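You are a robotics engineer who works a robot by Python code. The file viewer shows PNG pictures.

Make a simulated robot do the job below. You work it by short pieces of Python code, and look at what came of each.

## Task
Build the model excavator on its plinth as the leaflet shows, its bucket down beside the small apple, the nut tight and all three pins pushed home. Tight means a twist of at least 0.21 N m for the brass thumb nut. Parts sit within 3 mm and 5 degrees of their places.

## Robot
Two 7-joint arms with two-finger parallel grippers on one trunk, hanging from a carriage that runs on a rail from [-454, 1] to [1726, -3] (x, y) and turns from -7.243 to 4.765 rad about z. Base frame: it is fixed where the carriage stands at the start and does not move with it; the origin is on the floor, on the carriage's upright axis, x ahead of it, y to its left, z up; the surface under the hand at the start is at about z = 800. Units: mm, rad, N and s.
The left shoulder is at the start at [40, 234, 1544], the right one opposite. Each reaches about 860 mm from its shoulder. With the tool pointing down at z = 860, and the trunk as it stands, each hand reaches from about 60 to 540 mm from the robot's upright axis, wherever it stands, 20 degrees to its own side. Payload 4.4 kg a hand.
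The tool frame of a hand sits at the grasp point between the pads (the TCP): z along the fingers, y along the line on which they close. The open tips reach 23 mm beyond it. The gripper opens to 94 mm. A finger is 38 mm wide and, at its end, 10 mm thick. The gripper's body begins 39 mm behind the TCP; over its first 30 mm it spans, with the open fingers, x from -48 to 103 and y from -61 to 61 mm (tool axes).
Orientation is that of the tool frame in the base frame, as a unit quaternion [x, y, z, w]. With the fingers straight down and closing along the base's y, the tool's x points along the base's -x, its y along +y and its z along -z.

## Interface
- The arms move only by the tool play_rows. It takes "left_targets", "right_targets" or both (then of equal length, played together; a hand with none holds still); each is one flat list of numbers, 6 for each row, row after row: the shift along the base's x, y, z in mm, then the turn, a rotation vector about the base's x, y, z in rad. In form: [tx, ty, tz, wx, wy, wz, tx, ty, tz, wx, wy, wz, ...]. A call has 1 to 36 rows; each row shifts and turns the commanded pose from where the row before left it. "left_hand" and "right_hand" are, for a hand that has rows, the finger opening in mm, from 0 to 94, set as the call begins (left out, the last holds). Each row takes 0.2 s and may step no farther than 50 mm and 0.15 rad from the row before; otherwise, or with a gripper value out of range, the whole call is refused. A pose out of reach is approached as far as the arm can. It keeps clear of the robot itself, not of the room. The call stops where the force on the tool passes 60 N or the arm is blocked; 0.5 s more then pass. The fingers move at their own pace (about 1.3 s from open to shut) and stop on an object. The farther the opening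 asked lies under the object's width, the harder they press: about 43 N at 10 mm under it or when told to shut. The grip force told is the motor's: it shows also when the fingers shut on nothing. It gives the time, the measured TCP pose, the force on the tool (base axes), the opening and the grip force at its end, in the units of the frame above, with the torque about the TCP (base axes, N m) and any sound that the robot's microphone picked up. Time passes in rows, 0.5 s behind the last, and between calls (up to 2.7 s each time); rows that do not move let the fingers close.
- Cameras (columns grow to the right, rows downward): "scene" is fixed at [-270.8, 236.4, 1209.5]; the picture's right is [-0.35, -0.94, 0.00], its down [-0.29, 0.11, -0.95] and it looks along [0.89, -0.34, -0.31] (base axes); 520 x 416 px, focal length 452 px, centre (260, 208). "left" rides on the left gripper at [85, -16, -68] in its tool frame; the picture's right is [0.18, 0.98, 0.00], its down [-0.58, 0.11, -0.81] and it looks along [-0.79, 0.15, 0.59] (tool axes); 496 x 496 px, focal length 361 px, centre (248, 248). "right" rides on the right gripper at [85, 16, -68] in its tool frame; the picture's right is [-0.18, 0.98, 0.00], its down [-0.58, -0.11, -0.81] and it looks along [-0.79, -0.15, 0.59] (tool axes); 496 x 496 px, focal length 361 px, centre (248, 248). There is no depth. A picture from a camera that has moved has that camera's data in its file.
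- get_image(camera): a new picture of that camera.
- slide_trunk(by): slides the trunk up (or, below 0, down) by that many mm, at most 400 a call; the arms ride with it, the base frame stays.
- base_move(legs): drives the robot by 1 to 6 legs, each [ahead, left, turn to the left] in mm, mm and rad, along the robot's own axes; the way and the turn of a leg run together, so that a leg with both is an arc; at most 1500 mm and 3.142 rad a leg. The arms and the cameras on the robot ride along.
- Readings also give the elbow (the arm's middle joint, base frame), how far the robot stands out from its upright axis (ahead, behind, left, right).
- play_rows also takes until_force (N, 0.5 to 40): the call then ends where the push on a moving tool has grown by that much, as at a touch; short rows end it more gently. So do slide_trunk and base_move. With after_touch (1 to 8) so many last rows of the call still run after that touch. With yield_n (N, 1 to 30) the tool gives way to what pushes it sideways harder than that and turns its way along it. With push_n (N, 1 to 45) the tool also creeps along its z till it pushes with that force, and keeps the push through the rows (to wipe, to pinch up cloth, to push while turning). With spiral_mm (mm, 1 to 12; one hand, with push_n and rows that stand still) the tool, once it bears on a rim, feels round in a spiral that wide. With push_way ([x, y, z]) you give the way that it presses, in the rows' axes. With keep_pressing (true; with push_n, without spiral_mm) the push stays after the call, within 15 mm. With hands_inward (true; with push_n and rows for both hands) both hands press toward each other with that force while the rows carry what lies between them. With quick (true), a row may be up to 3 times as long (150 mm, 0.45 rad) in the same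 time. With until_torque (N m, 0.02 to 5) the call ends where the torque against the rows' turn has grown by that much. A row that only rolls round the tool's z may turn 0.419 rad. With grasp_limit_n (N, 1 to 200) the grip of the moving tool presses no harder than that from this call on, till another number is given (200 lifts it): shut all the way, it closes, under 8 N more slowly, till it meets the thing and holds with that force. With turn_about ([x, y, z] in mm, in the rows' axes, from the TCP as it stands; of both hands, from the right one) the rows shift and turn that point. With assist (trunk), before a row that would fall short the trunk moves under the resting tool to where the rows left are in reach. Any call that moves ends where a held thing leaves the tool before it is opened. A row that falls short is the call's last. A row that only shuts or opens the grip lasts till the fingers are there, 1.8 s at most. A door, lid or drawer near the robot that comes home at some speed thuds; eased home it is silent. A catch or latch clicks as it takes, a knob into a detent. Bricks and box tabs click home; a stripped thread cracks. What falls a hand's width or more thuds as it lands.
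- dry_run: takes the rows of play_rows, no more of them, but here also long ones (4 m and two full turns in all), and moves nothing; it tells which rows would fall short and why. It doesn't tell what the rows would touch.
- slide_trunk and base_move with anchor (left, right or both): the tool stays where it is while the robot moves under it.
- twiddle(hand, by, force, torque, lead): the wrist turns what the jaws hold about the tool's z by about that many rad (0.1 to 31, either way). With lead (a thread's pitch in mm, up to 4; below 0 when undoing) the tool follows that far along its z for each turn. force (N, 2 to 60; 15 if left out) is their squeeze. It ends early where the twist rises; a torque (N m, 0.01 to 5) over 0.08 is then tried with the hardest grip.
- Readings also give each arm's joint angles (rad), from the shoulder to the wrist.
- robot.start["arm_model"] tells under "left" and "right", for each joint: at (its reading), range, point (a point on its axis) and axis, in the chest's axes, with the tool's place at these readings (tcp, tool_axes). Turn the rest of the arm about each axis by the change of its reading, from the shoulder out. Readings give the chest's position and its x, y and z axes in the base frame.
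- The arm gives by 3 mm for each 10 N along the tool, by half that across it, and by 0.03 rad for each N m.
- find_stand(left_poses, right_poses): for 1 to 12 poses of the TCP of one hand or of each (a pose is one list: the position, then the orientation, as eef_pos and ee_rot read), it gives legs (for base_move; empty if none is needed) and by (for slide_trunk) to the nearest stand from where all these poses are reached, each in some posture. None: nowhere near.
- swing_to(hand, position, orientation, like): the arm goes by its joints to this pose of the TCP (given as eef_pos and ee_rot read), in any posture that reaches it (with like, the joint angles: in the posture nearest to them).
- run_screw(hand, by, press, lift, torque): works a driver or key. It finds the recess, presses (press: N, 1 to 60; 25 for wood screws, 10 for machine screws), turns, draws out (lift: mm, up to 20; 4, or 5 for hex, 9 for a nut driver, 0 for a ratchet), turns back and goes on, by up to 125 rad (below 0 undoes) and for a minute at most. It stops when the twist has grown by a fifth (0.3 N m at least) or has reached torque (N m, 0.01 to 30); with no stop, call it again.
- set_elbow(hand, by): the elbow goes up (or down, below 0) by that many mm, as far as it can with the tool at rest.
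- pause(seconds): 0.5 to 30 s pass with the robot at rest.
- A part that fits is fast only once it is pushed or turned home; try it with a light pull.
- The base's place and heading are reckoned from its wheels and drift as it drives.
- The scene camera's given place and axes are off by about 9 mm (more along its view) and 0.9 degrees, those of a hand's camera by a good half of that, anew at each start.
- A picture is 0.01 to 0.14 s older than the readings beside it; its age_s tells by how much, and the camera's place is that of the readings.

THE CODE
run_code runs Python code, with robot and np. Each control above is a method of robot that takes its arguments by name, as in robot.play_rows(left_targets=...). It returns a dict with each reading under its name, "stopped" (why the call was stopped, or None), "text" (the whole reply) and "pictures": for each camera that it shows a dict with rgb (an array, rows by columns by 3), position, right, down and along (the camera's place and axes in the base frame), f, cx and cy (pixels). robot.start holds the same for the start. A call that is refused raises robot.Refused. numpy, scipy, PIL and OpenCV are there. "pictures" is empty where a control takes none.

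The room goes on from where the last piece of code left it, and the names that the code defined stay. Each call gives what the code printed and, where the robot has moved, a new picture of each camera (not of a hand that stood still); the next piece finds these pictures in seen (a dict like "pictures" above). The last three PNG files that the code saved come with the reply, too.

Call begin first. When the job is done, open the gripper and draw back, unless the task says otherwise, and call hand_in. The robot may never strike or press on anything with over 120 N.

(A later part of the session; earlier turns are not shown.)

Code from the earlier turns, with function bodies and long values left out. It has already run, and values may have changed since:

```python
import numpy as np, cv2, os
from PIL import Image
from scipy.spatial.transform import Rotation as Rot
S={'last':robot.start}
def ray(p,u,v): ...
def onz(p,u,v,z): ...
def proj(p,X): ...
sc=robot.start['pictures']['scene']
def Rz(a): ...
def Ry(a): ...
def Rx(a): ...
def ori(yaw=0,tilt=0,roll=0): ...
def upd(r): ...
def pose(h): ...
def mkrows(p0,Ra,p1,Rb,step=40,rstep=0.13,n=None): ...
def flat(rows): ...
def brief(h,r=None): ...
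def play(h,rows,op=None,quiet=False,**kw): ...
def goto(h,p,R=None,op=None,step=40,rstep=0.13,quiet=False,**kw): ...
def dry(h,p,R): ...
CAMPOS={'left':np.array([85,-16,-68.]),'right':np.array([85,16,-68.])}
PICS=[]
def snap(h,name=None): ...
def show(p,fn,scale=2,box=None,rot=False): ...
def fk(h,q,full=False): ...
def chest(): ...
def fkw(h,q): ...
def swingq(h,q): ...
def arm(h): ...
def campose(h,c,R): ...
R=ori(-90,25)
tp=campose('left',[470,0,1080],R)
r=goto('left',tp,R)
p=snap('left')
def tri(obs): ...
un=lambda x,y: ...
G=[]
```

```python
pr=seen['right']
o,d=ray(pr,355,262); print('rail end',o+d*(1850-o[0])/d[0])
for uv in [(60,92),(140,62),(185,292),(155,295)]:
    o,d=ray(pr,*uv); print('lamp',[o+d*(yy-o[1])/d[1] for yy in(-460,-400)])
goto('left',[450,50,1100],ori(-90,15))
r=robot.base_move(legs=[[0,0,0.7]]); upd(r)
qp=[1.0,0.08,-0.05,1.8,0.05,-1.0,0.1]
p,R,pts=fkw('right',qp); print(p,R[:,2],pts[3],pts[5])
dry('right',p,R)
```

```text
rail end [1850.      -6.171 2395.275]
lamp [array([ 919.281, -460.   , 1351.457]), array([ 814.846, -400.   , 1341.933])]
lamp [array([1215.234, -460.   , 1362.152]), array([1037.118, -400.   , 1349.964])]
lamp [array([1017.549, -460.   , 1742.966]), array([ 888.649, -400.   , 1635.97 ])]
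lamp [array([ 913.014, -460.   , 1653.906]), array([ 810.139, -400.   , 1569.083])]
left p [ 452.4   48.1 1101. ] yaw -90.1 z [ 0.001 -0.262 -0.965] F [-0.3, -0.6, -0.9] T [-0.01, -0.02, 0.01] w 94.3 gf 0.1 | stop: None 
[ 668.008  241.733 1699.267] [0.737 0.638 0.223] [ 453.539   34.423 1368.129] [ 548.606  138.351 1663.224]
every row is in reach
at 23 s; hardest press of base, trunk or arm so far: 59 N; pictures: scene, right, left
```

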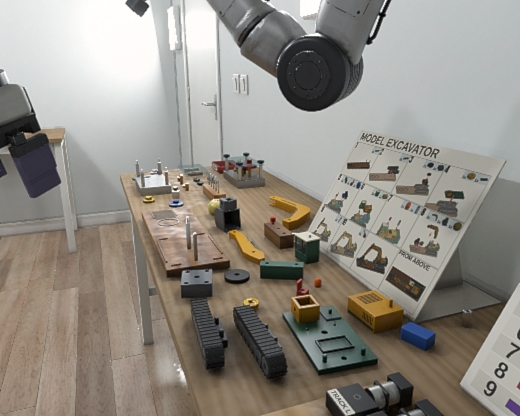

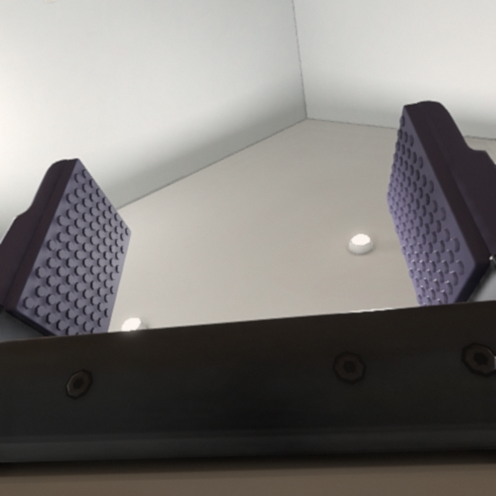

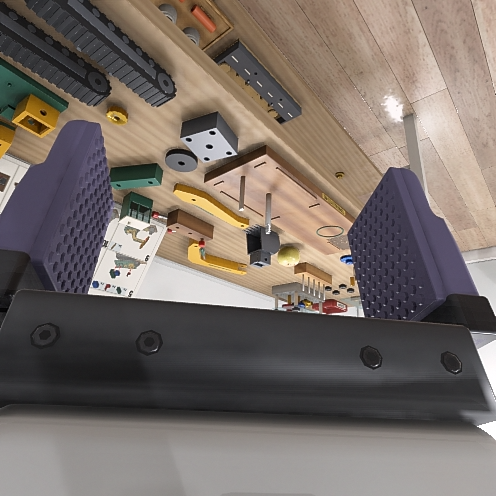

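```python
p0,Ra=pose('right')
rows=mkrows(p0,Ra,p,R,n=15)
for k in range(3):
    r=play('right',rows[5*k:5*k+5],quiet=True); arm('right')
    if r['stopped'] or r['stands out'][3]>540: break
dz=1368-S['last']['right_elbow'][2]; print(dz)
if dz<-3:
    r=robot.set_elbow(hand='right',by=float(dz)); upd(r); brief('right',r); arm('right')
```

```text
right q [0.555, 0.096, -0.061, 2.04, 0.047, -1.162, 0.126] elbow [371.9, -38.4, 1243.0] out [646.0, 94.0, 412.0, 322.0] base [0.7, -4.0, 0.688] chest [0.3, 0.1, 1543.6]
right q [0.773, 0.096, -0.058, 1.958, 0.051, -1.114, 0.12] elbow [420.0, -2.2, 1297.2] out [669.0, 94.0, 413.0, 323.0] base [0.7, -4.0, 0.688] chest [0.3, 0.2, 1543.6]
right q [0.997, 0.087, -0.061, 1.801, 0.051, -0.993, 0.113] elbow [454.6, 32.3, 1365.9] out [697.0, 94.0, 413.0, 319.0] base [0.7, -4.0, 0.688] chest [0.2, 0.1, 1543.6]
2.099999999999909
at 27 s; hardest press of base, trunk or arm so far: 59 N; pictures: scene, right
```

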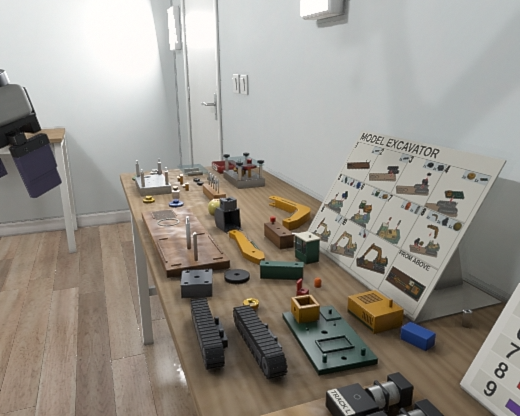

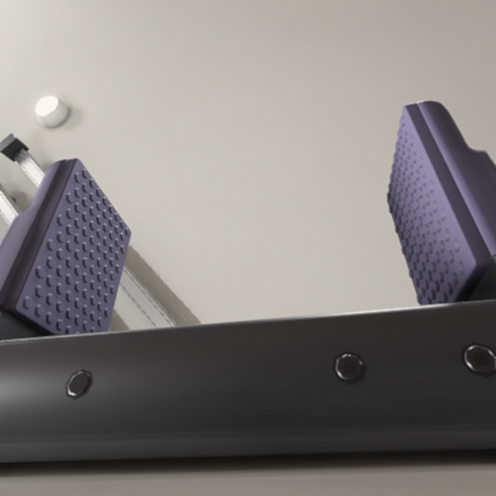

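```python
r=robot.base_move(legs=[[0,0,-0.69],[200,0,0]]); upd(r); brief('left',r); arm('left')
goto('left',[600,20,1150],ori(-90,24))
r=robot.slide_trunk(by=-120); upd(r); brief('left',r); arm('left'); arm('right')
LO=np.array([470,-277,896.]); LU=np.array([0,-0.5,0.866]); LN=np.array([0,0.866,0.5])
def panelc(i):
    return LO+np.array([145.5-97*(i%4),0,0])+LU*(126-84*(i//4))
def panelpose(i,dist=185):
    R=ori(-90,24); c=panelc(i)
    cam=c+dist*np.array([0,np.cos(np.radians(33)),np.sin(np.radians(33))])+np.array([-15,0,0])
    return campose('left',cam,R),R
for i in (0,3,8,11):
    tp,R=panelpose(i); print(i,tp); dry('left',tp,R)
```

```text
left p [ 653.5   51.2 1100.9] yaw -89.5 z [ 0.005 -0.262 -0.965] F [1.3, -0.4, 0.1] T [0.03, 0.01, -0.01] w 94.3 gf 0.0 | stop: None 
left q [0.497, 0.332, -0.895, 1.658, 0.757, -1.511, -0.677] elbow [430.9, 335.9, 1233.1] out [697.0, 94.0, 412.0, 319.0] base [204.8, 3.0, -0.001] chest [203.7, 0.1, 1544.7]
left p [ 601.5   19.4 1149.7] yaw -89.9 z [-0.002 -0.404 -0.915] F [-0.3, 0.8, -0.2] T [0.0, 0.03, 0.03] w 94.3 gf 0.1 | stop: None 
left p [ 602.1   18.5 1029.4] yaw -89.9 z [-0.002 -0.404 -0.915] F [-0.2, 0.3, 0.6] T [0.0, -0.05, 0.0] w 94.3 gf 0.0 | stop: None 
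left q [0.421, 0.34, -0.862, 1.897, 0.798, -1.539, -0.565] elbow [410.8, 337.8, 1103.8] out [697.0, 94.0, 413.0, 319.0] base [203.4, -0.7, 0.001] chest [203.5, 0.4, 1423.8]
right q [0.997, 0.086, -0.059, 1.803, 0.051, -0.993, 0.112] elbow [574.9, -265.0, 1247.8] out [697.0, 94.0, 413.0, 319.0] base [203.4, -0.7, 0.001] chest [203.5, 0.4, 1423.8]
0 [ 616.5   -290.155 1078.326]
left hand would fall short: row 7, 8 (row 7: the arm would meet the other arm; short by 14.0 mm and 0.0 rad; the last pose is in reach with the trunk moved by 100.0 mm; with assist the robot looks for a place from which the rows are in reach)
3 [ 325.5   -290.155 1078.326]
left hand would fall short: row 11 (row 11: the arm would meet the robot's body; short by 10.0 mm and 0.0 rad; no clear posture reaches the last pose from here; it does with the tool turned by [0.0, 0.244, -0.105] rad about the base axes; with assist the robot looks for a place from which the rows are in reach)
8 [ 616.5   -206.155  932.838]
every row is in reach
11 [ 325.5   -206.155  932.838]
every row is in reach
at 34 s; hardest press of base, trunk or arm so far: 59 N; pictures: scene, right, left
```

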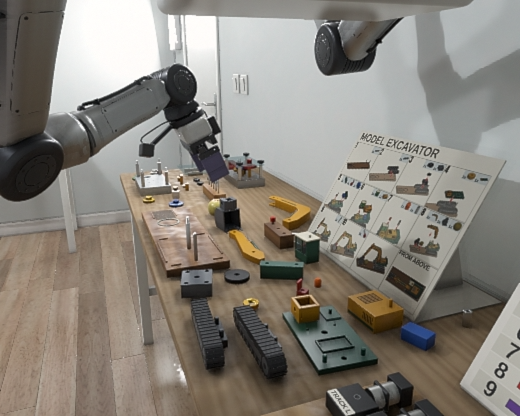

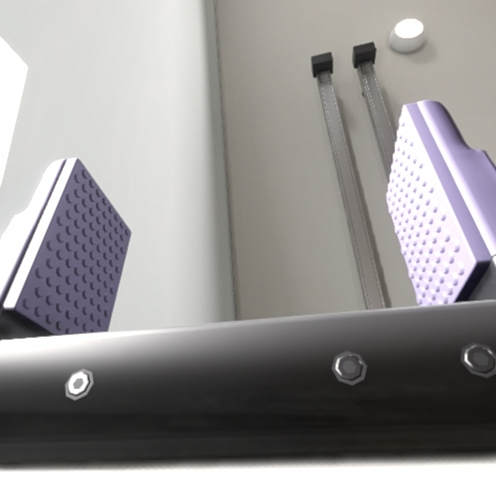

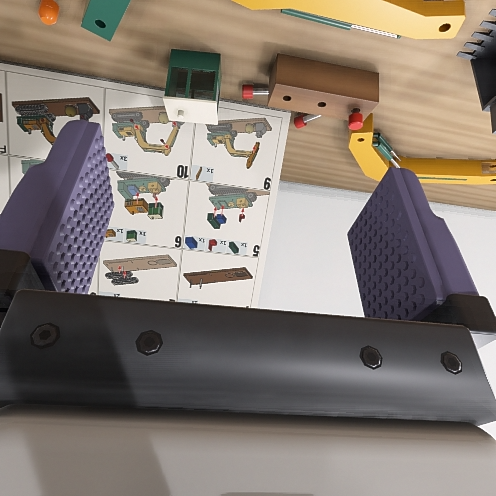

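```python
GP=np.array([[x,y,23] for x in(-19,19) for y in(-57,57)]+[[x,y,z] for x in(-48,103) for y in(-65,65) for z in(-39,-69)]+[[-55,y,-110] for y in(-65,65)],float)
def clear_leaf(tp,R): return ((tp+GP@R.T-LO)@LN).min()
def rect(p,i,s=6):
    c=panelc(i); w,h=104,92
    xs=(np.arange(w*s)/s-w/2); ys=(np.arange(h*s)/s-h/2)
    X=c+xs[None,:,None]*np.array([-1,0,0])-ys[:,None,None]*LU
    uv=proj(p,X).astype(np.float32)
    return cv2.remap(p['rgb'],uv[...,0]-0.5,uv[...,1]-0.5,cv2.INTER_CUBIC)
PAN={}
for i in (8,9,10,11,7,6,5,4):
    tp,R=panelpose(i,180); c=clear_leaf(tp,R); print(i,round(c),(tp+GP@R.T)[:,2].min().round())
    assert c>30
    r=goto('left',tp,R,quiet=True)
    if r['stopped']: break
    PAN[i]=snap('left',f'panel{i}')
arm('left');arm('right')
Image.fromarray(np.vstack([np.hstack([rect(PAN[i],i,7) for i in (4,5)]),np.hstack([rect(PAN[i],i,7) for i in (6,7)])])).save('a.png')
Image.fromarray(np.vstack([np.hstack([rect(PAN[i],i,7) for i in (8,9)]),np.hstack([rect(PAN[i],i,7) for i in (10,11)])])).save('b.png')
```

```text
8 45 901.0
9 45 901.0
10 45 901.0
11 45 901.0
7 45 974.0
6 45 974.0
5 45 974.0
4 45 974.0
left q [0.84, -0.225, -1.429, 1.127, 0.915, -1.119, -0.291] elbow [514.1, 119.1, 1189.1] out [697.0, 94.0, 303.0, 319.0] base [203.4, -0.7, 0.001] chest [203.2, 0.4, 1423.4]
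right q [0.997, 0.086, -0.059, 1.801, 0.051, -0.993, 0.112] elbow [575.6, -262.1, 1247.3] out [697.0, 94.0, 303.0, 319.0] base [203.4, -0.7, 0.001] chest [203.2, 0.4, 1423.4]
at 45 s; hardest press of base, trunk or arm so far: 59 N; pictures: scene, left, a.png, b.png
```

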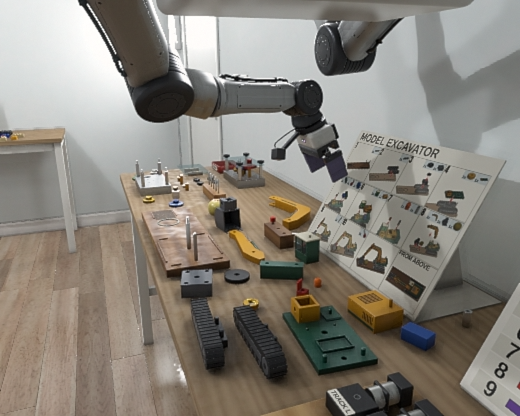

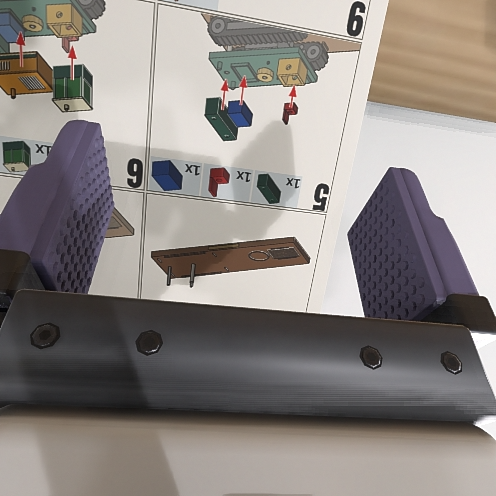

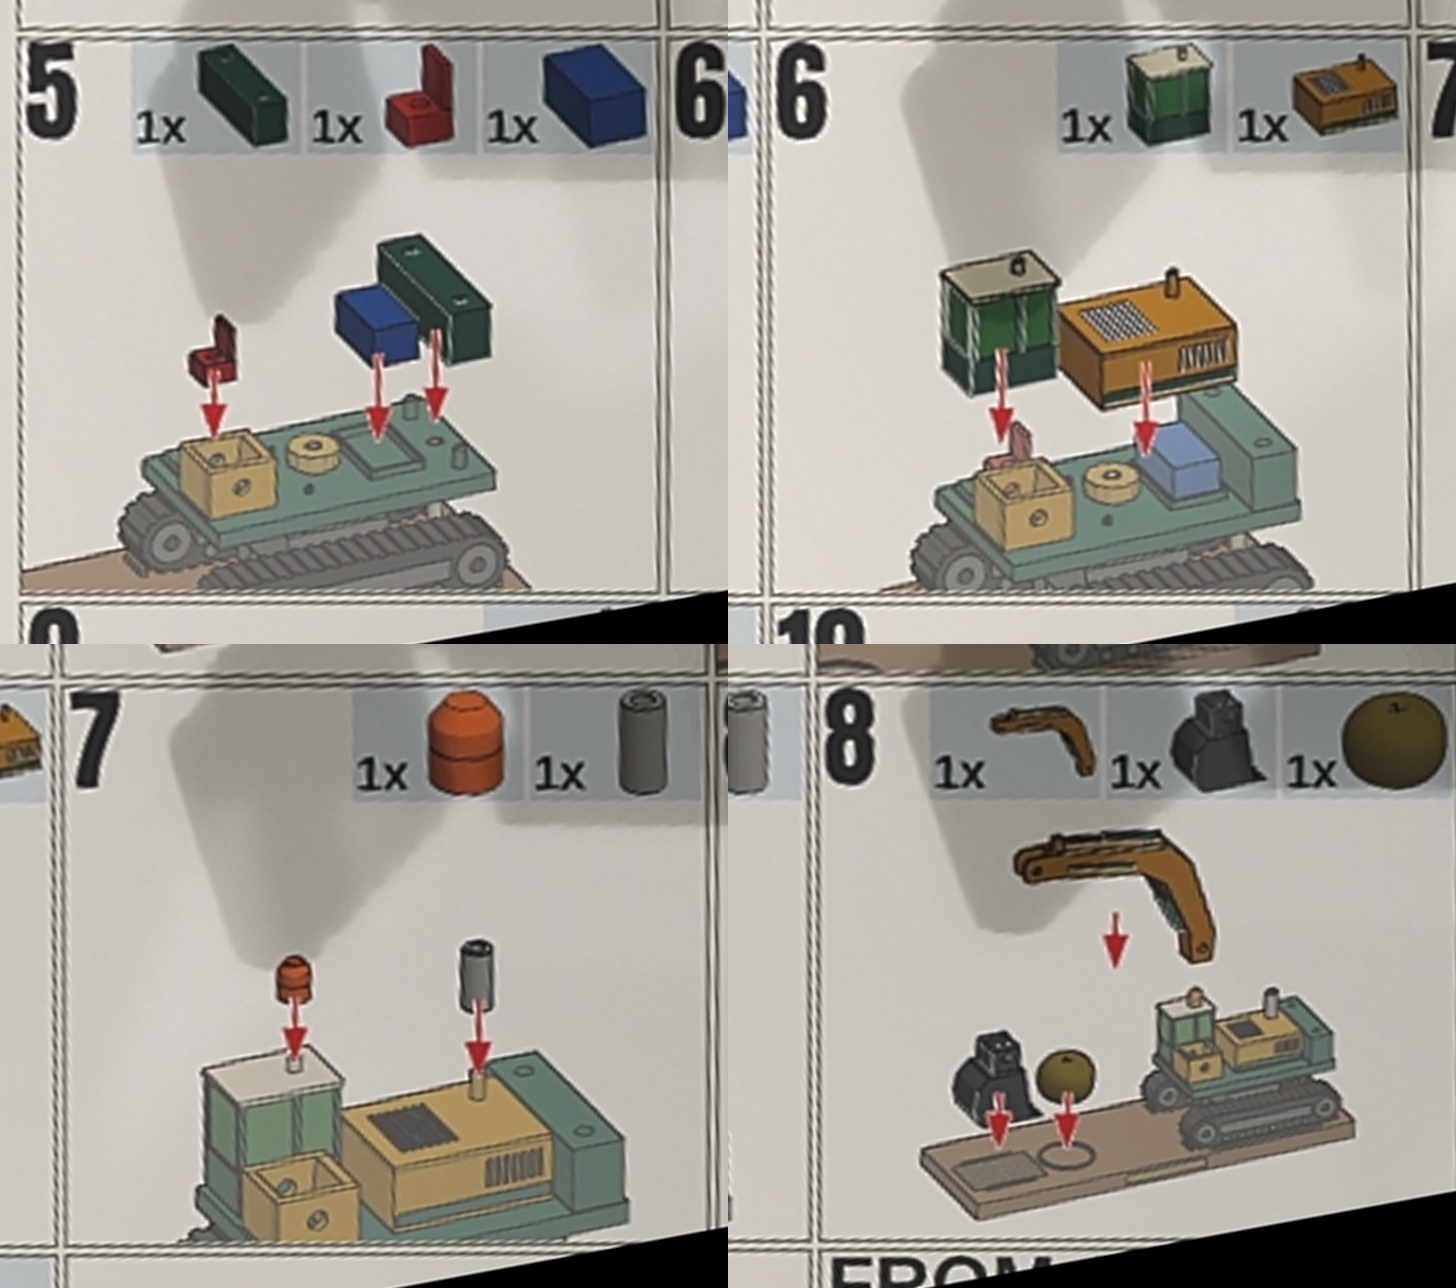

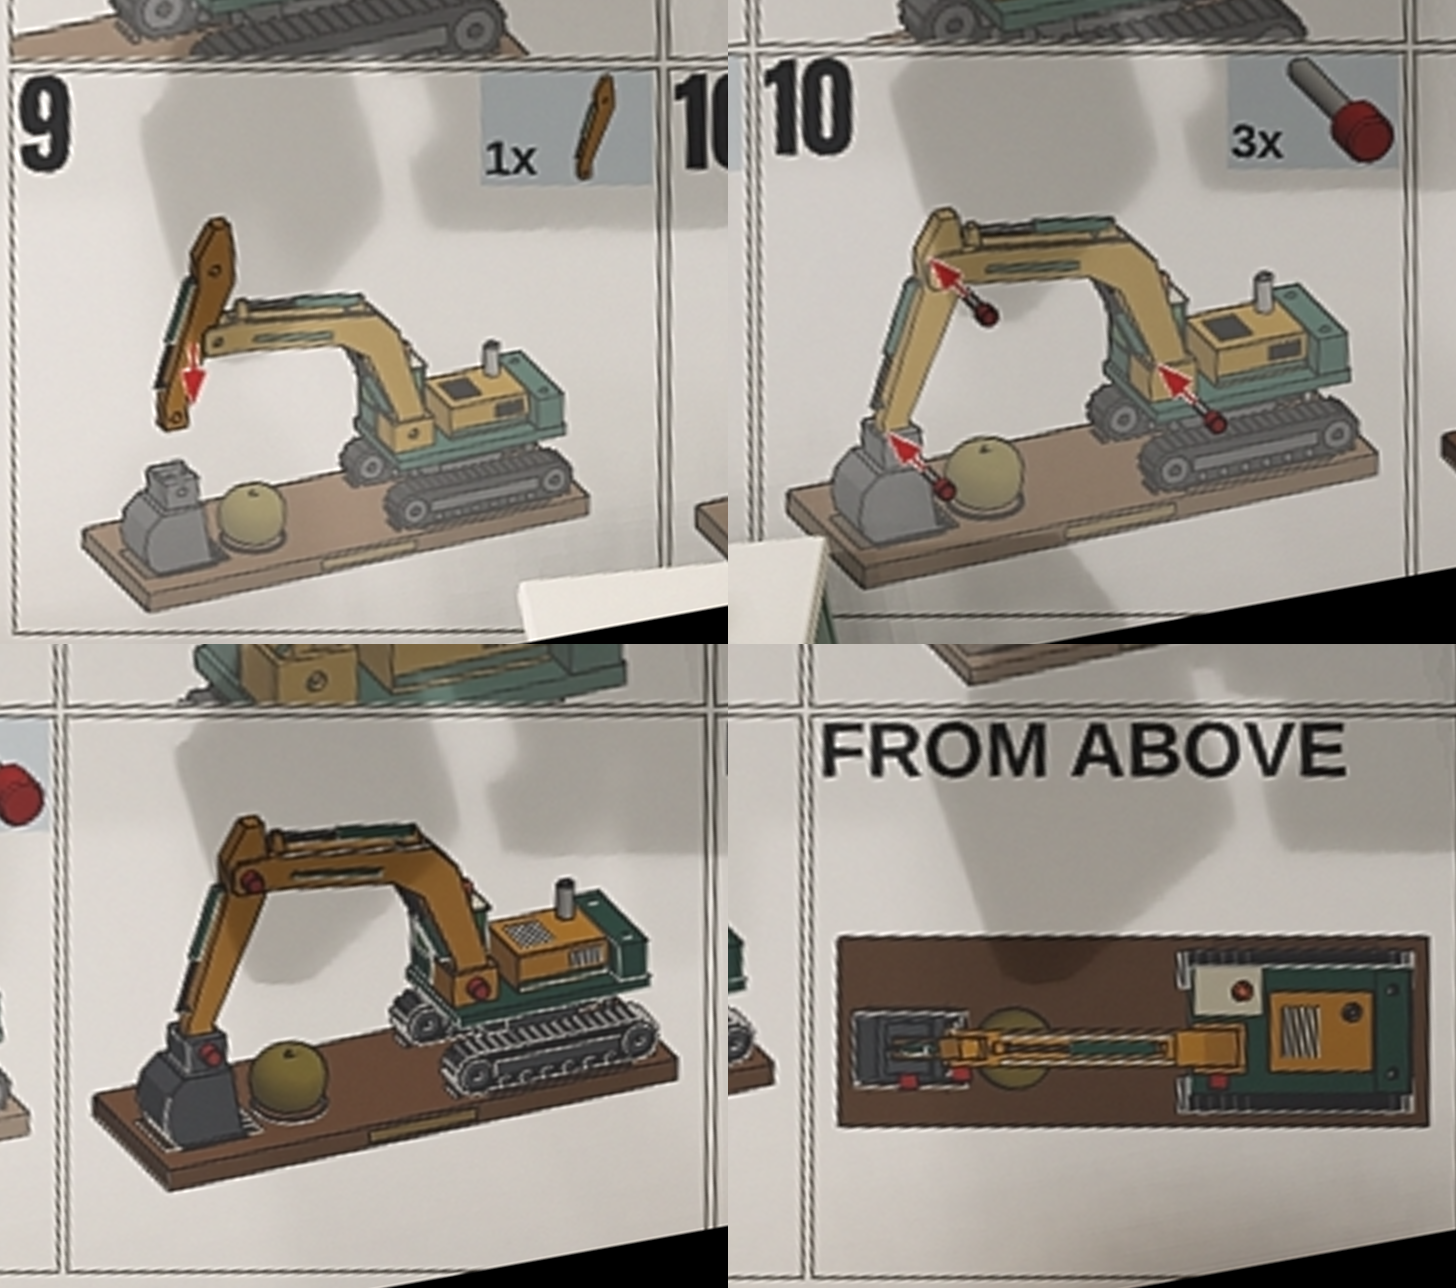

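```python
def toppose(i,dist=195,el=15,tilt=42):
    R=ori(-90,tilt); c=panelc(i)
    cam=c+dist*np.array([0,np.cos(np.radians(el)),np.sin(np.radians(el))])+np.array([-15,0,0])
    return campose('left',cam,R),R
ok=True
for i in (0,1,2,3):
    tp,R=toppose(i); c=clear_leaf(tp,R); print(i,tp,round(c))
    assert c>30
    rr=dry('left',tp,R)
    if 'every row' not in rr['text']: continue
    r=goto('left',tp,R,quiet=True)
    if r['stopped']: break
    PAN[i]=snap('left',f'panel{i}')
arm('left');arm('right')
ims=[rect(PAN[i],i,7) if i in PAN else np.zeros((644,728,3),np.uint8) for i in range(4)]
Image.fromarray(np.vstack([np.hstack(ims[:2]),np.hstack(ims[2:])])).save('a.png')
```

```text
0 [ 616.5   -260.313 1061.928] 70
every row is in reach
1 [ 519.5   -260.313 1061.928] 70
every row is in reach
2 [ 422.5   -260.313 1061.928] 70
every row is in reach
3 [ 325.5   -260.313 1061.928] 70
every row is in reach
left q [0.415, -0.133, -1.635, 1.887, 0.281, -1.239, 0.246] elbow [390.3, 154.7, 1085.3] out [697.0, 94.0, 299.0, 319.0] base [203.5, -0.7, 0.001] chest [203.6, 0.6, 1424.0]
right q [0.995, 0.087, -0.059, 1.803, 0.051, -0.991, 0.112] elbow [575.7, -265.0, 1247.8] out [697.0, 94.0, 299.0, 319.0] base [203.5, -0.7, 0.001] chest [203.6, 0.6, 1424.0]
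at 50 s; hardest press of base, trunk or arm so far: 59 N; pictures: scene, left, a.png
```

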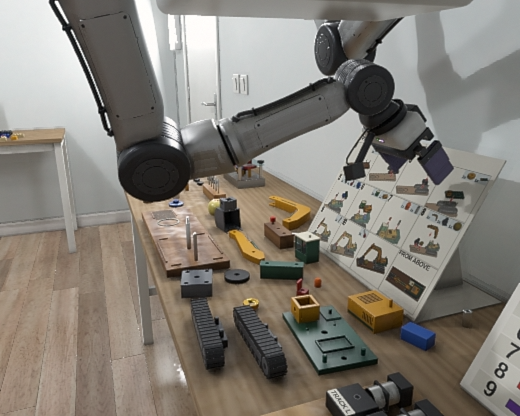

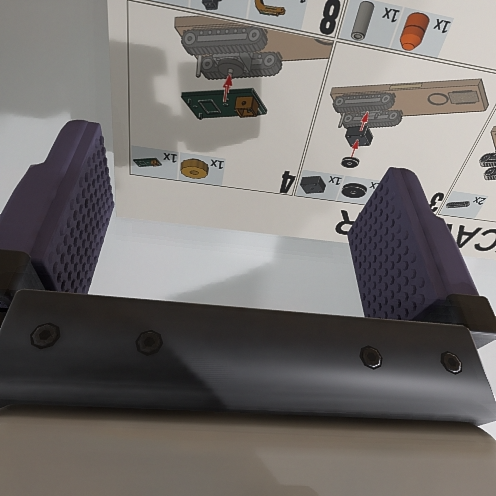

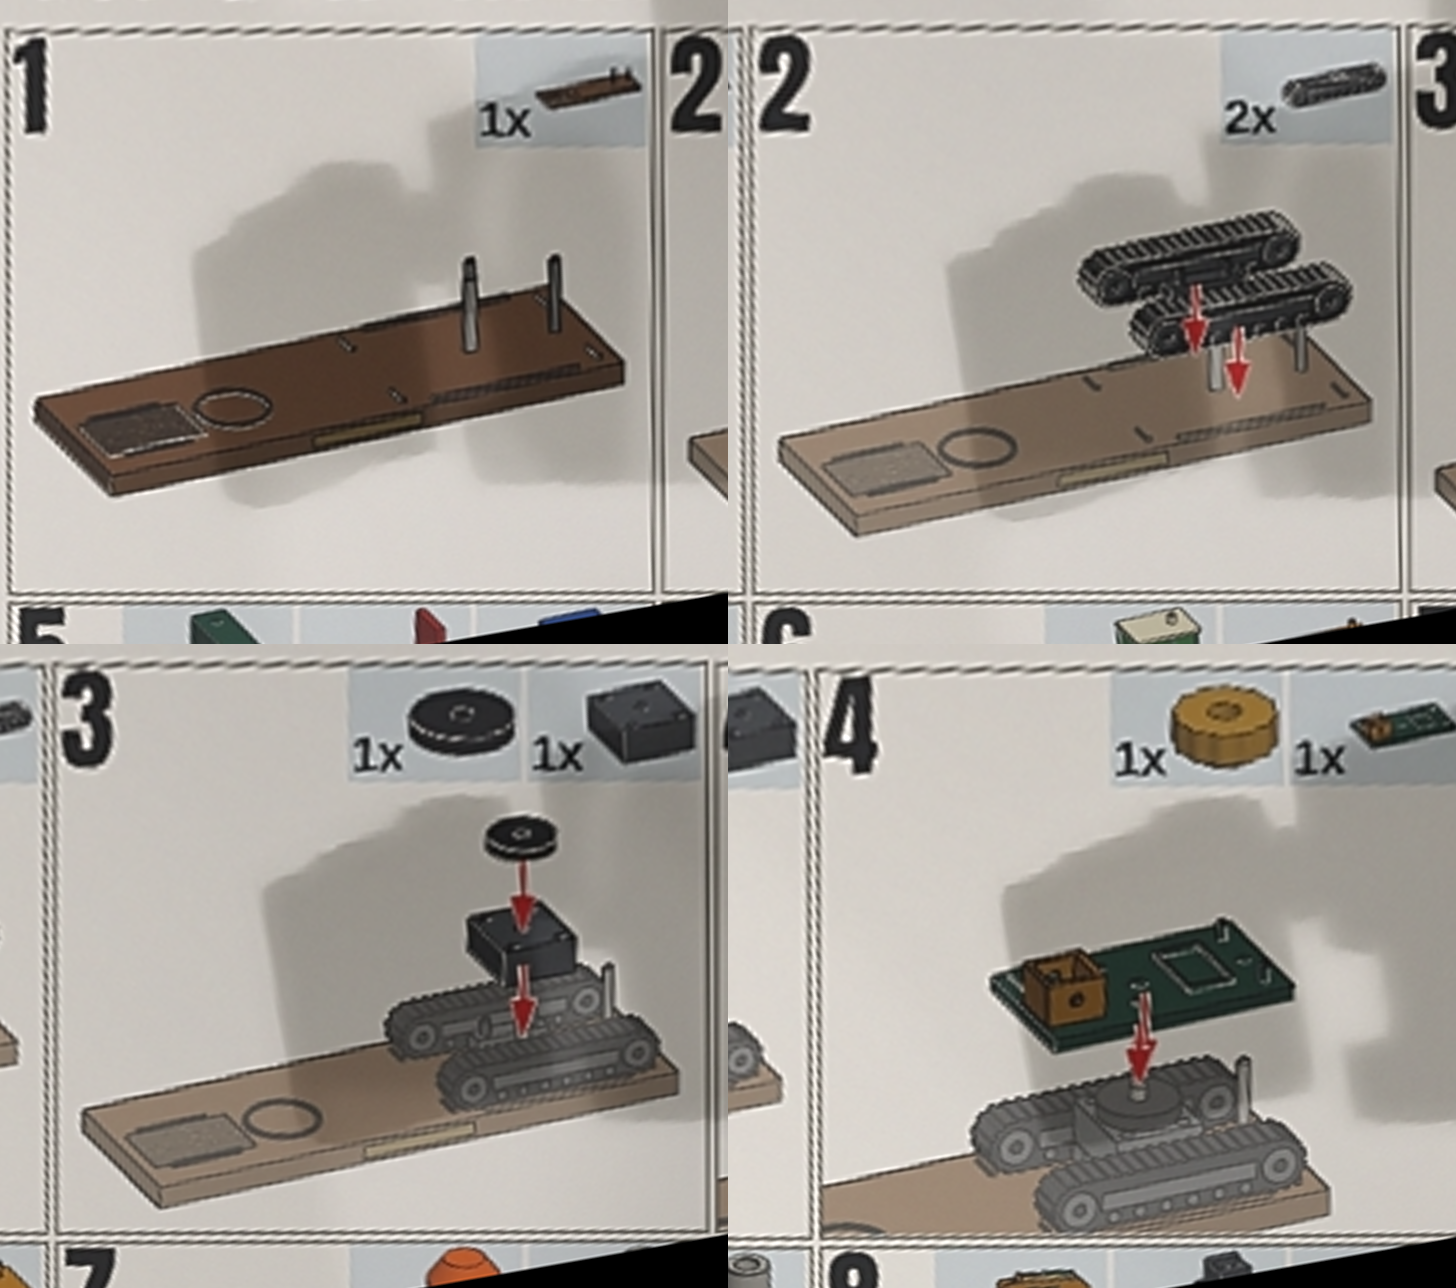

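```python
CAMR={'left':np.array([[0.185,0.983,0.0],[-0.581,0.109,-0.806],[-0.7925,0.149,0.5915]])}
p=PICS[-1]
acc=[]
for p in PICS:
    Rc=np.array([p['right'],p['down'],p['along']]).T
    acc.append(np.r_[p['tR'].T@(p['position']-p['tp']),Rot.from_matrix(p['tR'].T@Rc).as_rotvec()])
acc=np.array(acc); print(acc.mean(0),acc.std(0))
HE={'left':(acc.mean(0)[:3],Rot.from_rotvec(acc.mean(0)[3:]).as_matrix())}
HE0=dict(HE)
def lookpose(X,R,dist,pix=(232,135),h='left'):
    t,Rc=HE[h]; d=R@Rc@np.array([(pix[0]-248)/361,(pix[1]-248)/361,1]); d/=np.linalg.norm(d)
    return np.array(X,float)-d*dist-R@t
GP2=np.vstack([GP,[[x,y,z] for x in(-60,60) for y in(-60,60) for z in(-110,-162,-215)],[[110,y,z] for y in(-40,10) for z in(-50,-95)]])
def clear(tp,R):
    P=tp+GP2@R.T
    dl=np.maximum.reduce([(P-LO)@LN,240-P[:,0],P[:,0]-680,P[:,2]-1085])
    return dict(leaf=round(dl.min()),wall=round(P[:,1].min()+460),z=round(P[:,2].min()))
def reach(h,p,R):
    p0,Ra=pose(h); r=robot.dry_run(**{h+'_targets':flat(mkrows(p0,Ra,p,R)[:36])}); 
    ok='every row' in r['text']
    if not ok: print('  DRY',r['text'])
    return ok
def visit(X,yaw,tilt,dist,roll=0,zmin=905,name=None,pix=(232,135)):
    R=ori(yaw,tilt,roll); tp=lookpose(X,R,dist,pix); c=clear(tp,R)
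    if c['leaf']<25 or c['wall']<60 or c['z']<zmin: print('skip',X,yaw,tilt,c); return None
    if not reach('left',tp,R): return None
    r=goto('left',tp,R,quiet=True)
    if r['stopped']: raise RuntimeError('stopped')
    p=snap('left',name); print('pic',p['id'],X,yaw,tilt,c,'q',S['last']['left_joint angles']); return p
goto('left',[450,-60,1050],ori(-90,10))
goto('left',[520,0,1030],ori(0,0)); arm('left')
ps=[]
for X,yaw,tilt in [((480,-30,810),0,-10),((480,-30,810),45,-20),((480,-30,810),90,-30)]:
    ps.append(visit(X,yaw,tilt,300))
def sheet(ps,fn,s=1.5,rows=320,n=2):
    ims=[np.array(Image.fromarray(p['rgb'][:rows]).resize((int(496*s),int(rows*s)),Image.BICUBIC)) for p in ps if p is not None]
    while len(ims)%n: ims.append(ims[0]*0)
    Image.fromarray(np.vstack([np.hstack(ims[i:i+n]) for i in range(0,len(ims),n)])).save(fn)
sheet(ps,'a.png')
```

```text
[ 85.23  -16.129 -69.363  -0.779  -0.646   1.276] [0.711 0.889 0.94  0.002 0.001 0.001]
left p [ 450.4  -57.7 1049.6] yaw -89.7 z [ 0.002 -0.176 -0.984] F [-0.8, -0.4, 0.5] T [0.04, -0.03, -0.01] w 94.3 gf 0.0 | stop: None 
left p [ 522.    -3.9 1030.8] yaw 0.1 z [-0.01  -0.004 -1.   ] F [0.1, 1.2, 0.3] T [0.01, -0.03, 0.0] w 94.3 gf 0.0 | stop: None 
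left q [0.644, 0.298, -1.319, 2.0, 0.731, -1.817, 1.473] elbow [468.4, 313.5, 1136.7] out [697.0, 94.0, 380.0, 319.0] base [203.4, -0.7, 0.001] chest [203.2, 0.3, 1423.7]
pic 14 (480, -30, 810) 0 -10 {'leaf': 198, 'wall': 361, 'z': 969} q [0.538, 0.232, -1.466, 2.012, 0.745, -1.792, 1.63]
pic 15 (480, -30, 810) 45 -20 {'leaf': 190, 'wall': 303, 'z': 975} q [0.38, 0.215, -1.152, 1.946, 0.768, -1.71, 2.119]
pic 16 (480, -30, 810) 90 -30 {'leaf': 245, 'wall': 366, 'z': 975} q [0.106, 0.288, -0.883, 2.093, 0.565, -1.473, 2.595]
at 59 s; hardest press of base, trunk or arm so far: 59 N; pictures: scene, left, a.png
```

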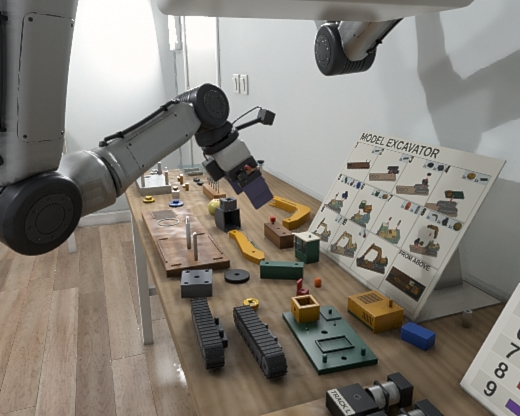

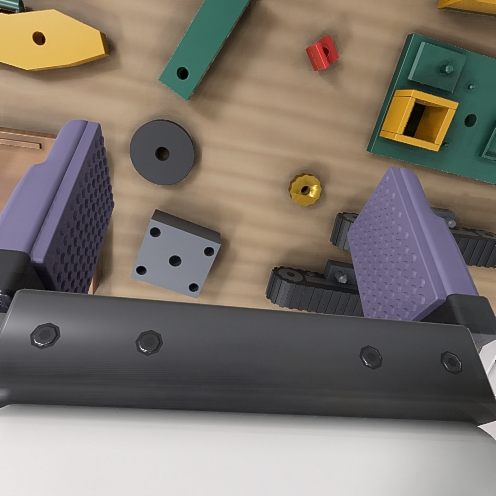

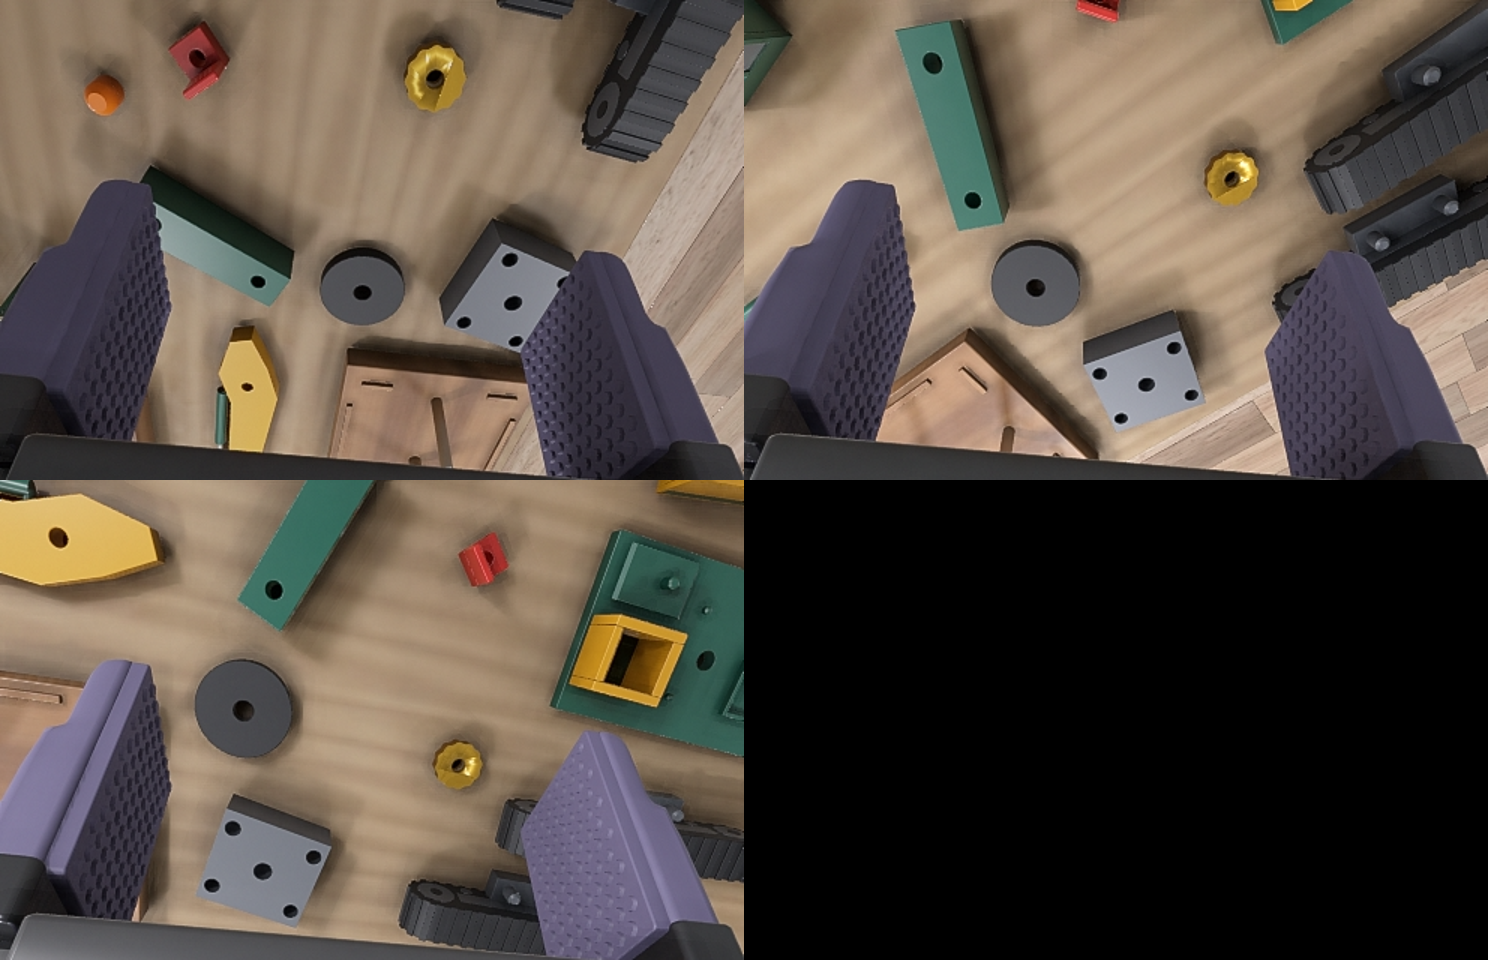

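```python
def snap(h,name=None,wait=0.5):
    if wait: upd(robot.pause(seconds=wait))
    r=robot.get_image(camera=h); upd(r); p=dict(r['pictures'][h]); p['cam']=h
    if h!='scene':
        p['tp'],p['tR']=pose(h); p['w']=S['last'][h+'_grip_width']; p['q']=S['last'][h+'_joint angles']
    p['id']=len(PICS); p['name']=name; PICS.append(p); return p
def rel(p):
    Rc=np.array([p['right'],p['down'],p['along']]).T
    return np.r_[p['tR'].T@(p['position']-p['tp']),Rot.from_matrix(p['tR'].T@Rc).as_rotvec()]
for k in range(3):
    p=snap('left'); print(p['tp'],S['last']['left_ee_rot'],p['position'],rel(p))
CAL=[]
X=(485,20,820)
for yaw,tilt,roll,dist in [(90,-30,0,230),(90,0,0,260),(110,-15,15,240),(60,-10,-20,240),(30,-15,0,220),(0,5,0,260),(0,-15,15,240),(-30,-15,-15,240),(-60,-20,0,230),(-90,-25,0,240),(-90,5,0,260),(-120,-10,10,250),(-150,-20,0,250),(-170,-30,0,240)]:
    p=visit(X,yaw,tilt,dist,roll,zmin=912)
    if p: CAL.append(p); print(rel(p))
sheet(CAL,'a.png',s=1,n=3)
```

```text
[ 483.4  -23.1 1005.3] [-0.683, 0.683, -0.183, -0.185] [ 499.5  -61.2 1107.5] [ 84.295 -15.849 -69.274  -0.776  -0.646   1.276]
[ 483.4  -23.1 1005.3] [-0.682, 0.683, -0.183, -0.185] [ 499.6  -61.2 1107.5] [ 84.299 -16.038 -69.249  -0.776  -0.646   1.275]
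[ 483.4  -23.1 1005.3] [-0.682, 0.683, -0.183, -0.185] [ 499.5  -61.2 1107.5] [ 84.299 -15.938 -69.249  -0.776  -0.646   1.275]
pic 20 (485, 20, 820) 90 -30 {'leaf': 265, 'wall': 424, 'z': 916} q [0.038, 0.435, -0.836, 2.007, 0.646, -1.279, 2.456]
[ 85.503 -15.82  -69.452  -0.778  -0.648   1.273]
pic 21 (485, 20, 820) 90 0 {'leaf': 160, 'wall': 302, 'z': 937} q [0.232, 0.08, -1.086, 1.819, 0.246, -1.854, 2.716]
[ 85.137 -16.694 -68.579  -0.778  -0.648   1.276]
skip (485, 20, 820) 110 -15 {'leaf': 229, 'wall': 371, 'z': 909}
skip (485, 20, 820) 60 -10 {'leaf': 222, 'wall': 368, 'z': 901}
skip (485, 20, 820) 30 -15 {'leaf': 209, 'wall': 373, 'z': 908}
pic 22 (485, 20, 820) 0 5 {'leaf': 223, 'wall': 414, 'z': 929} q [0.504, 0.382, -1.632, 2.094, 0.401, -1.676, 1.674]
[ 83.708 -15.446 -68.492  -0.776  -0.645   1.275]
skip (485, 20, 820) 0 -15 {'leaf': 194, 'wall': 334, 'z': 909}
skip (485, 20, 820) -30 -15 {'leaf': 259, 'wall': 444, 'z': 909}
pic 23 (485, 20, 820) -60 -20 {'leaf': 226, 'wall': 345, 'z': 918} q [0.836, 0.255, -1.749, 1.778, 0.988, -1.696, 0.604]
[ 84.562 -15.821 -67.898  -0.779  -0.648   1.277]
pic 24 (485, 20, 820) -90 -25 {'leaf': 236, 'wall': 334, 'z': 927} q [0.946, 0.136, -1.911, 1.768, 0.969, -1.77, 0.257]
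[ 85.473 -15.071 -68.707  -0.779  -0.649   1.276]
pic 25 (485, 20, 820) -90 5 {'leaf': 326, 'wall': 510, 'z': 929} q [0.934, 0.604, -1.894, 2.08, 0.74, -1.213, 0.113]
[ 85.855 -15.028 -68.959  -0.78   -0.646   1.275]
pic 26 (485, 20, 820) -120 -10 {'leaf': 281, 'wall': 430, 'z': 923} q [1.023, 0.384, -2.068, 2.084, 0.55, -1.445, -0.122]
[ 86.434 -15.143 -68.335  -0.781  -0.644   1.279]
pic 27 (485, 20, 820) -150 -20 {'leaf': 234, 'wall': 370, 'z': 937} q [1.147, 0.157, -2.176, 1.988, 0.695, -1.511, -0.483]
[ 86.109 -16.248 -70.572  -0.78   -0.647   1.277]
pic 28 (485, 20, 820) -170 -30 {'leaf': 221, 'wall': 391, 'z': 926} q [1.115, 0.065, -2.318, 2.025, 0.443, -1.611, -0.607]
[ 85.963 -16.831 -70.969  -0.778  -0.644   1.279]
at 80 s; hardest press of base, trunk or arm so far: 59 N; pictures: scene, left, a.png
```

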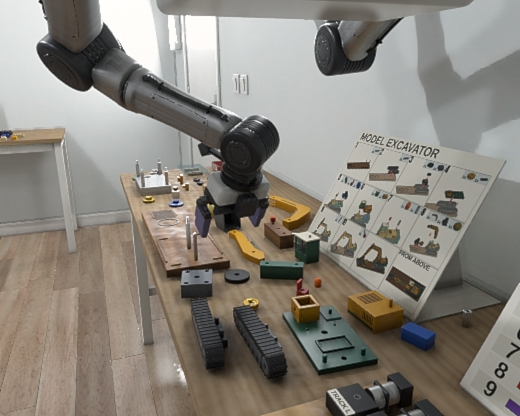

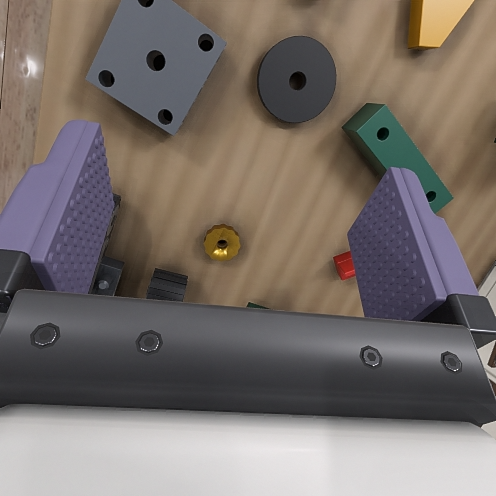

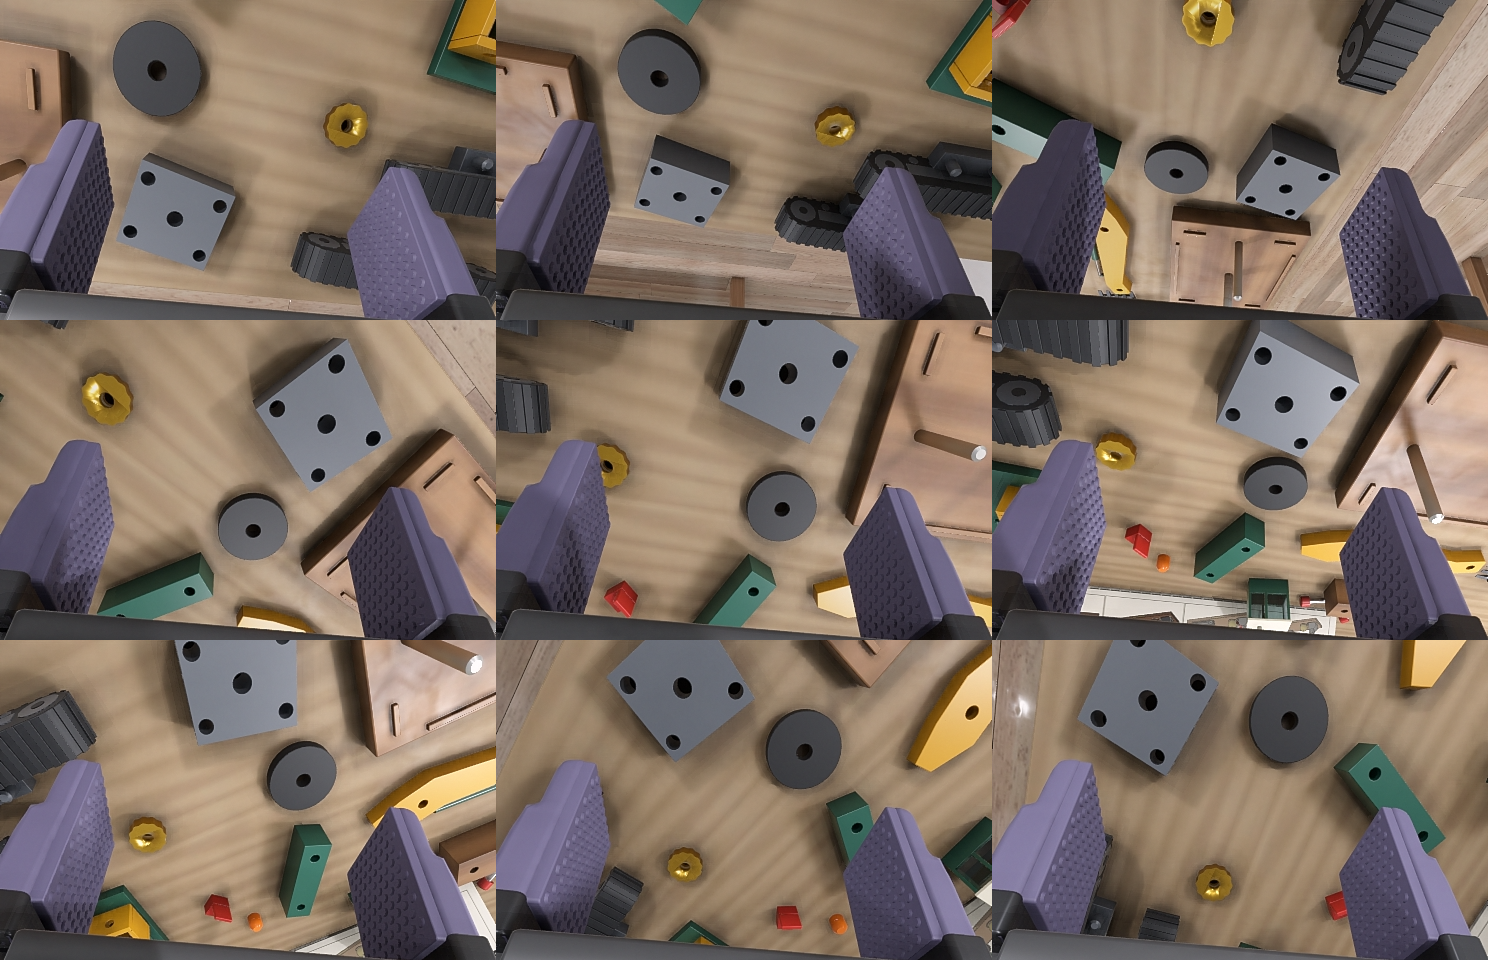

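```python
from scipy.optimize import least_squares
from scipy import ndimage as ndi
p16=PICS[16]; p28=PICS[28]; p15=PICS[15]
pts0={'ring':[(p16,162,154),(p28,297,80)],'c0':[(p16,175,261),(p28,156,60)],'c1':[(p16,155,232),(p28,206,42)],'c2':[(p16,209,251),(p28,166,117)],'c3':[(p16,194,287),(p28,106,78)],'cw1':[(p16,183,73),(p28,383,133)],'cw2':[(p15,(932-744)/1.5,62/1.5),(p28,432,196)]}
P3={k:tri(v)[0] for k,v in pts0.items()}
P3['c4']=2*P3['c0']-P3['c2']
print(P3)
# finger/body mask from open gripper
MASK=np.zeros((496,496),np.uint8)
cv2.fillPoly(MASK,[np.array([(0,205),(45,150),(66,117),(102,119),(118,205),(92,290),(362,312),(345,232),(388,163),(418,168),(496,295),(496,496),(0,496)])],1)
def hole(p,uv,rad,dbg=False):
    g=p['rgb'].astype(np.float32).mean(2)
    s=4; r=int(rad*2.2+7); u0,v0=int(uv[0])-r,int(uv[1])-r
    if u0+r<3 or v0+r<3 or u0+r>493 or v0+r>493: return None
    gp=cv2.copyMakeBorder(g,60,60,60,60,cv2.BORDER_REPLICATE)[v0+60:v0+60+2*r,u0+60:u0+60+2*r]
    G=cv2.resize(gp,None,fx=s,fy=s,interpolation=cv2.INTER_CUBIC)
    sm=cv2.GaussianBlur(G,(0,0),rad*s*0.5); yy,xx=np.mgrid[:G.shape[0],:G.shape[1]]
    sm[np.hypot(xx-r*s,yy-r*s)>8*s]=999
    cy,cx=np.unravel_index(sm.argmin(),sm.shape)
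    d=np.hypot(xx-cx,yy-cy)/s
    lo=np.percentile(G[d<rad*0.6],60); hi=np.median(G[(d>rad*1.3)&(d<rad*1.6)])
    if hi-lo<15: return None
    lab,n=ndi.label(G<(lo+hi)/2); m=lab==lab[cy,cx]
    if lab[cy,cx]==0: return None
    cs,_=cv2.findContours(m.astype(np.uint8),cv2.RETR_EXTERNAL,cv2.CHAIN_APPROX_NONE); c=max(cs,key=len)
    if len(c)<20: return None
    (ex,ey),(a,b),an=cv2.fitEllipse(cv2.convexHull(c))
    if max(a,b)/s>rad*3.2 or abs(m.sum()/(np.pi*a*b/4)-1)>0.15: return None
    u,v=u0+(ex+0.5)/s,v0+(ey+0.5)/s
    if u<rad+1 or v<rad+1 or u>495-rad or MASK[max(0,int(v-rad)):int(v+rad),max(0,int(u-rad)):int(u+rad)].any(): return None
    return u,v
VIEWS=[PICS[i] for i in (14,15,16)]+CAL
OBS=[]
for i,p in enumerate(VIEWS):
    for k,X in P3.items():
        uv=proj(p,X); z=(X-p['position'])@p['along']
        if not(0<uv[0]<496 and 0<uv[1]<300): continue
        h=hole(p,uv,(4.6 if k in('ring','c0') else 3.8)*361/z)
        if h: OBS.append((i,k,h))
print(len(OBS))
keys=list(P3)
def basepose(p,mode):
    if mode=='cam': 
        Rc=np.array([p['right'],p['down'],p['along']]).T; return np.array(p['position']),Rot.from_matrix(Rc).as_matrix()
    t,Rc=HE0['left']; return p['tp']+p['tR']@t,p['tR']@Rc
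def resid(x,mode,free):
    out=[]
    for i,k,h in OBS:
        c,Rc=basepose(VIEWS[i],mode); c=c+Rc@x[:3]; Rc=Rc@Rot.from_rotvec(x[3:6]).as_matrix()
        j=keys.index(k); Y=Rc.T@(x[8+3*j:11+3*j]-c); n=Y[:2]/Y[2]
        f=361+(x[6] if free else 0); n=n*(1+(x[7] if free else 0)*(n@n))
        out+=list(248+f*n-h)
    return np.array(out)
for mode in('cam','tool'):
  for free in (0,1):
    x0=np.r_[np.zeros(8),np.concatenate([P3[k] for k in keys])]
    s=least_squares(resid,x0,args=(mode,free),loss='soft_l1',f_scale=0.7)
    print(mode,free,'rms',np.sqrt((s.fun**2).mean()).round(2),'med',np.median(abs(s.fun)).round(2),s.x[:3],np.degrees(s.x[3:6]),s.x[6:8])
    if not free: print(s.x[8:].reshape(-1,3))
```

```text
{'ring': array([529.751,  -8.225, 816.255]), 'c0': array([511.53 ,  72.825, 836.644]), 'c1': array([529.052,  50.011, 834.65 ]), 'c2': array([485.01 ,  60.715, 836.757]), 'c3': array([493.889,  96.237, 835.583]), 'cw1': array([517.894, -67.098, 834.928]), 'cw2': array([ 492.869, -120.861,  834.853]), 'c4': array([538.049,  84.934, 836.531])}
77
cam 0 rms 0.73 med 0.3 [ 1.44   1.872 -7.949] [ 0.641 -0.172  0.64 ] [4.337 7.622]
[[ 533.416  -12.232  808.654]
 [ 515.005   74.748  827.343]
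 [ 533.28    49.976  827.242]
 [ 486.673   62.658  827.442]
 [ 496.78    99.513  827.734]
 [ 520.197  -73.512  828.98 ]
 [ 493.388 -127.073  828.436]
 [ 543.301   86.819  827.128]]
cam 1 rms 0.72 med 0.32 [ 1.197  1.446 -3.7  ] [ 0.58  -0.118  0.626] [-4.819 -0.014]
tool 0 rms 0.67 med 0.44 [ 2.167  1.572 -7.54 ] [ 0.596  0.041 -0.535] [369.934  21.672]
[[ 533.121  -11.198  809.844]
 [ 513.08    74.928  828.379]
 [ 531.714   50.678  828.361]
 [ 485.192   62.353  828.454]
 [ 494.538   99.139  828.523]
 [ 521.264  -72.234  830.017]
 [ 494.801 -126.229  829.983]
 [ 541.043   87.579  828.247]]
tool 1 rms 0.63 med 0.46 [1.865 0.683 2.033] [ 0.435  0.122 -0.572] [-10.56   -0.042]
at 80 s; hardest press of base, trunk or arm so far: 59 N; pictures: none, as the robot has not moved
```

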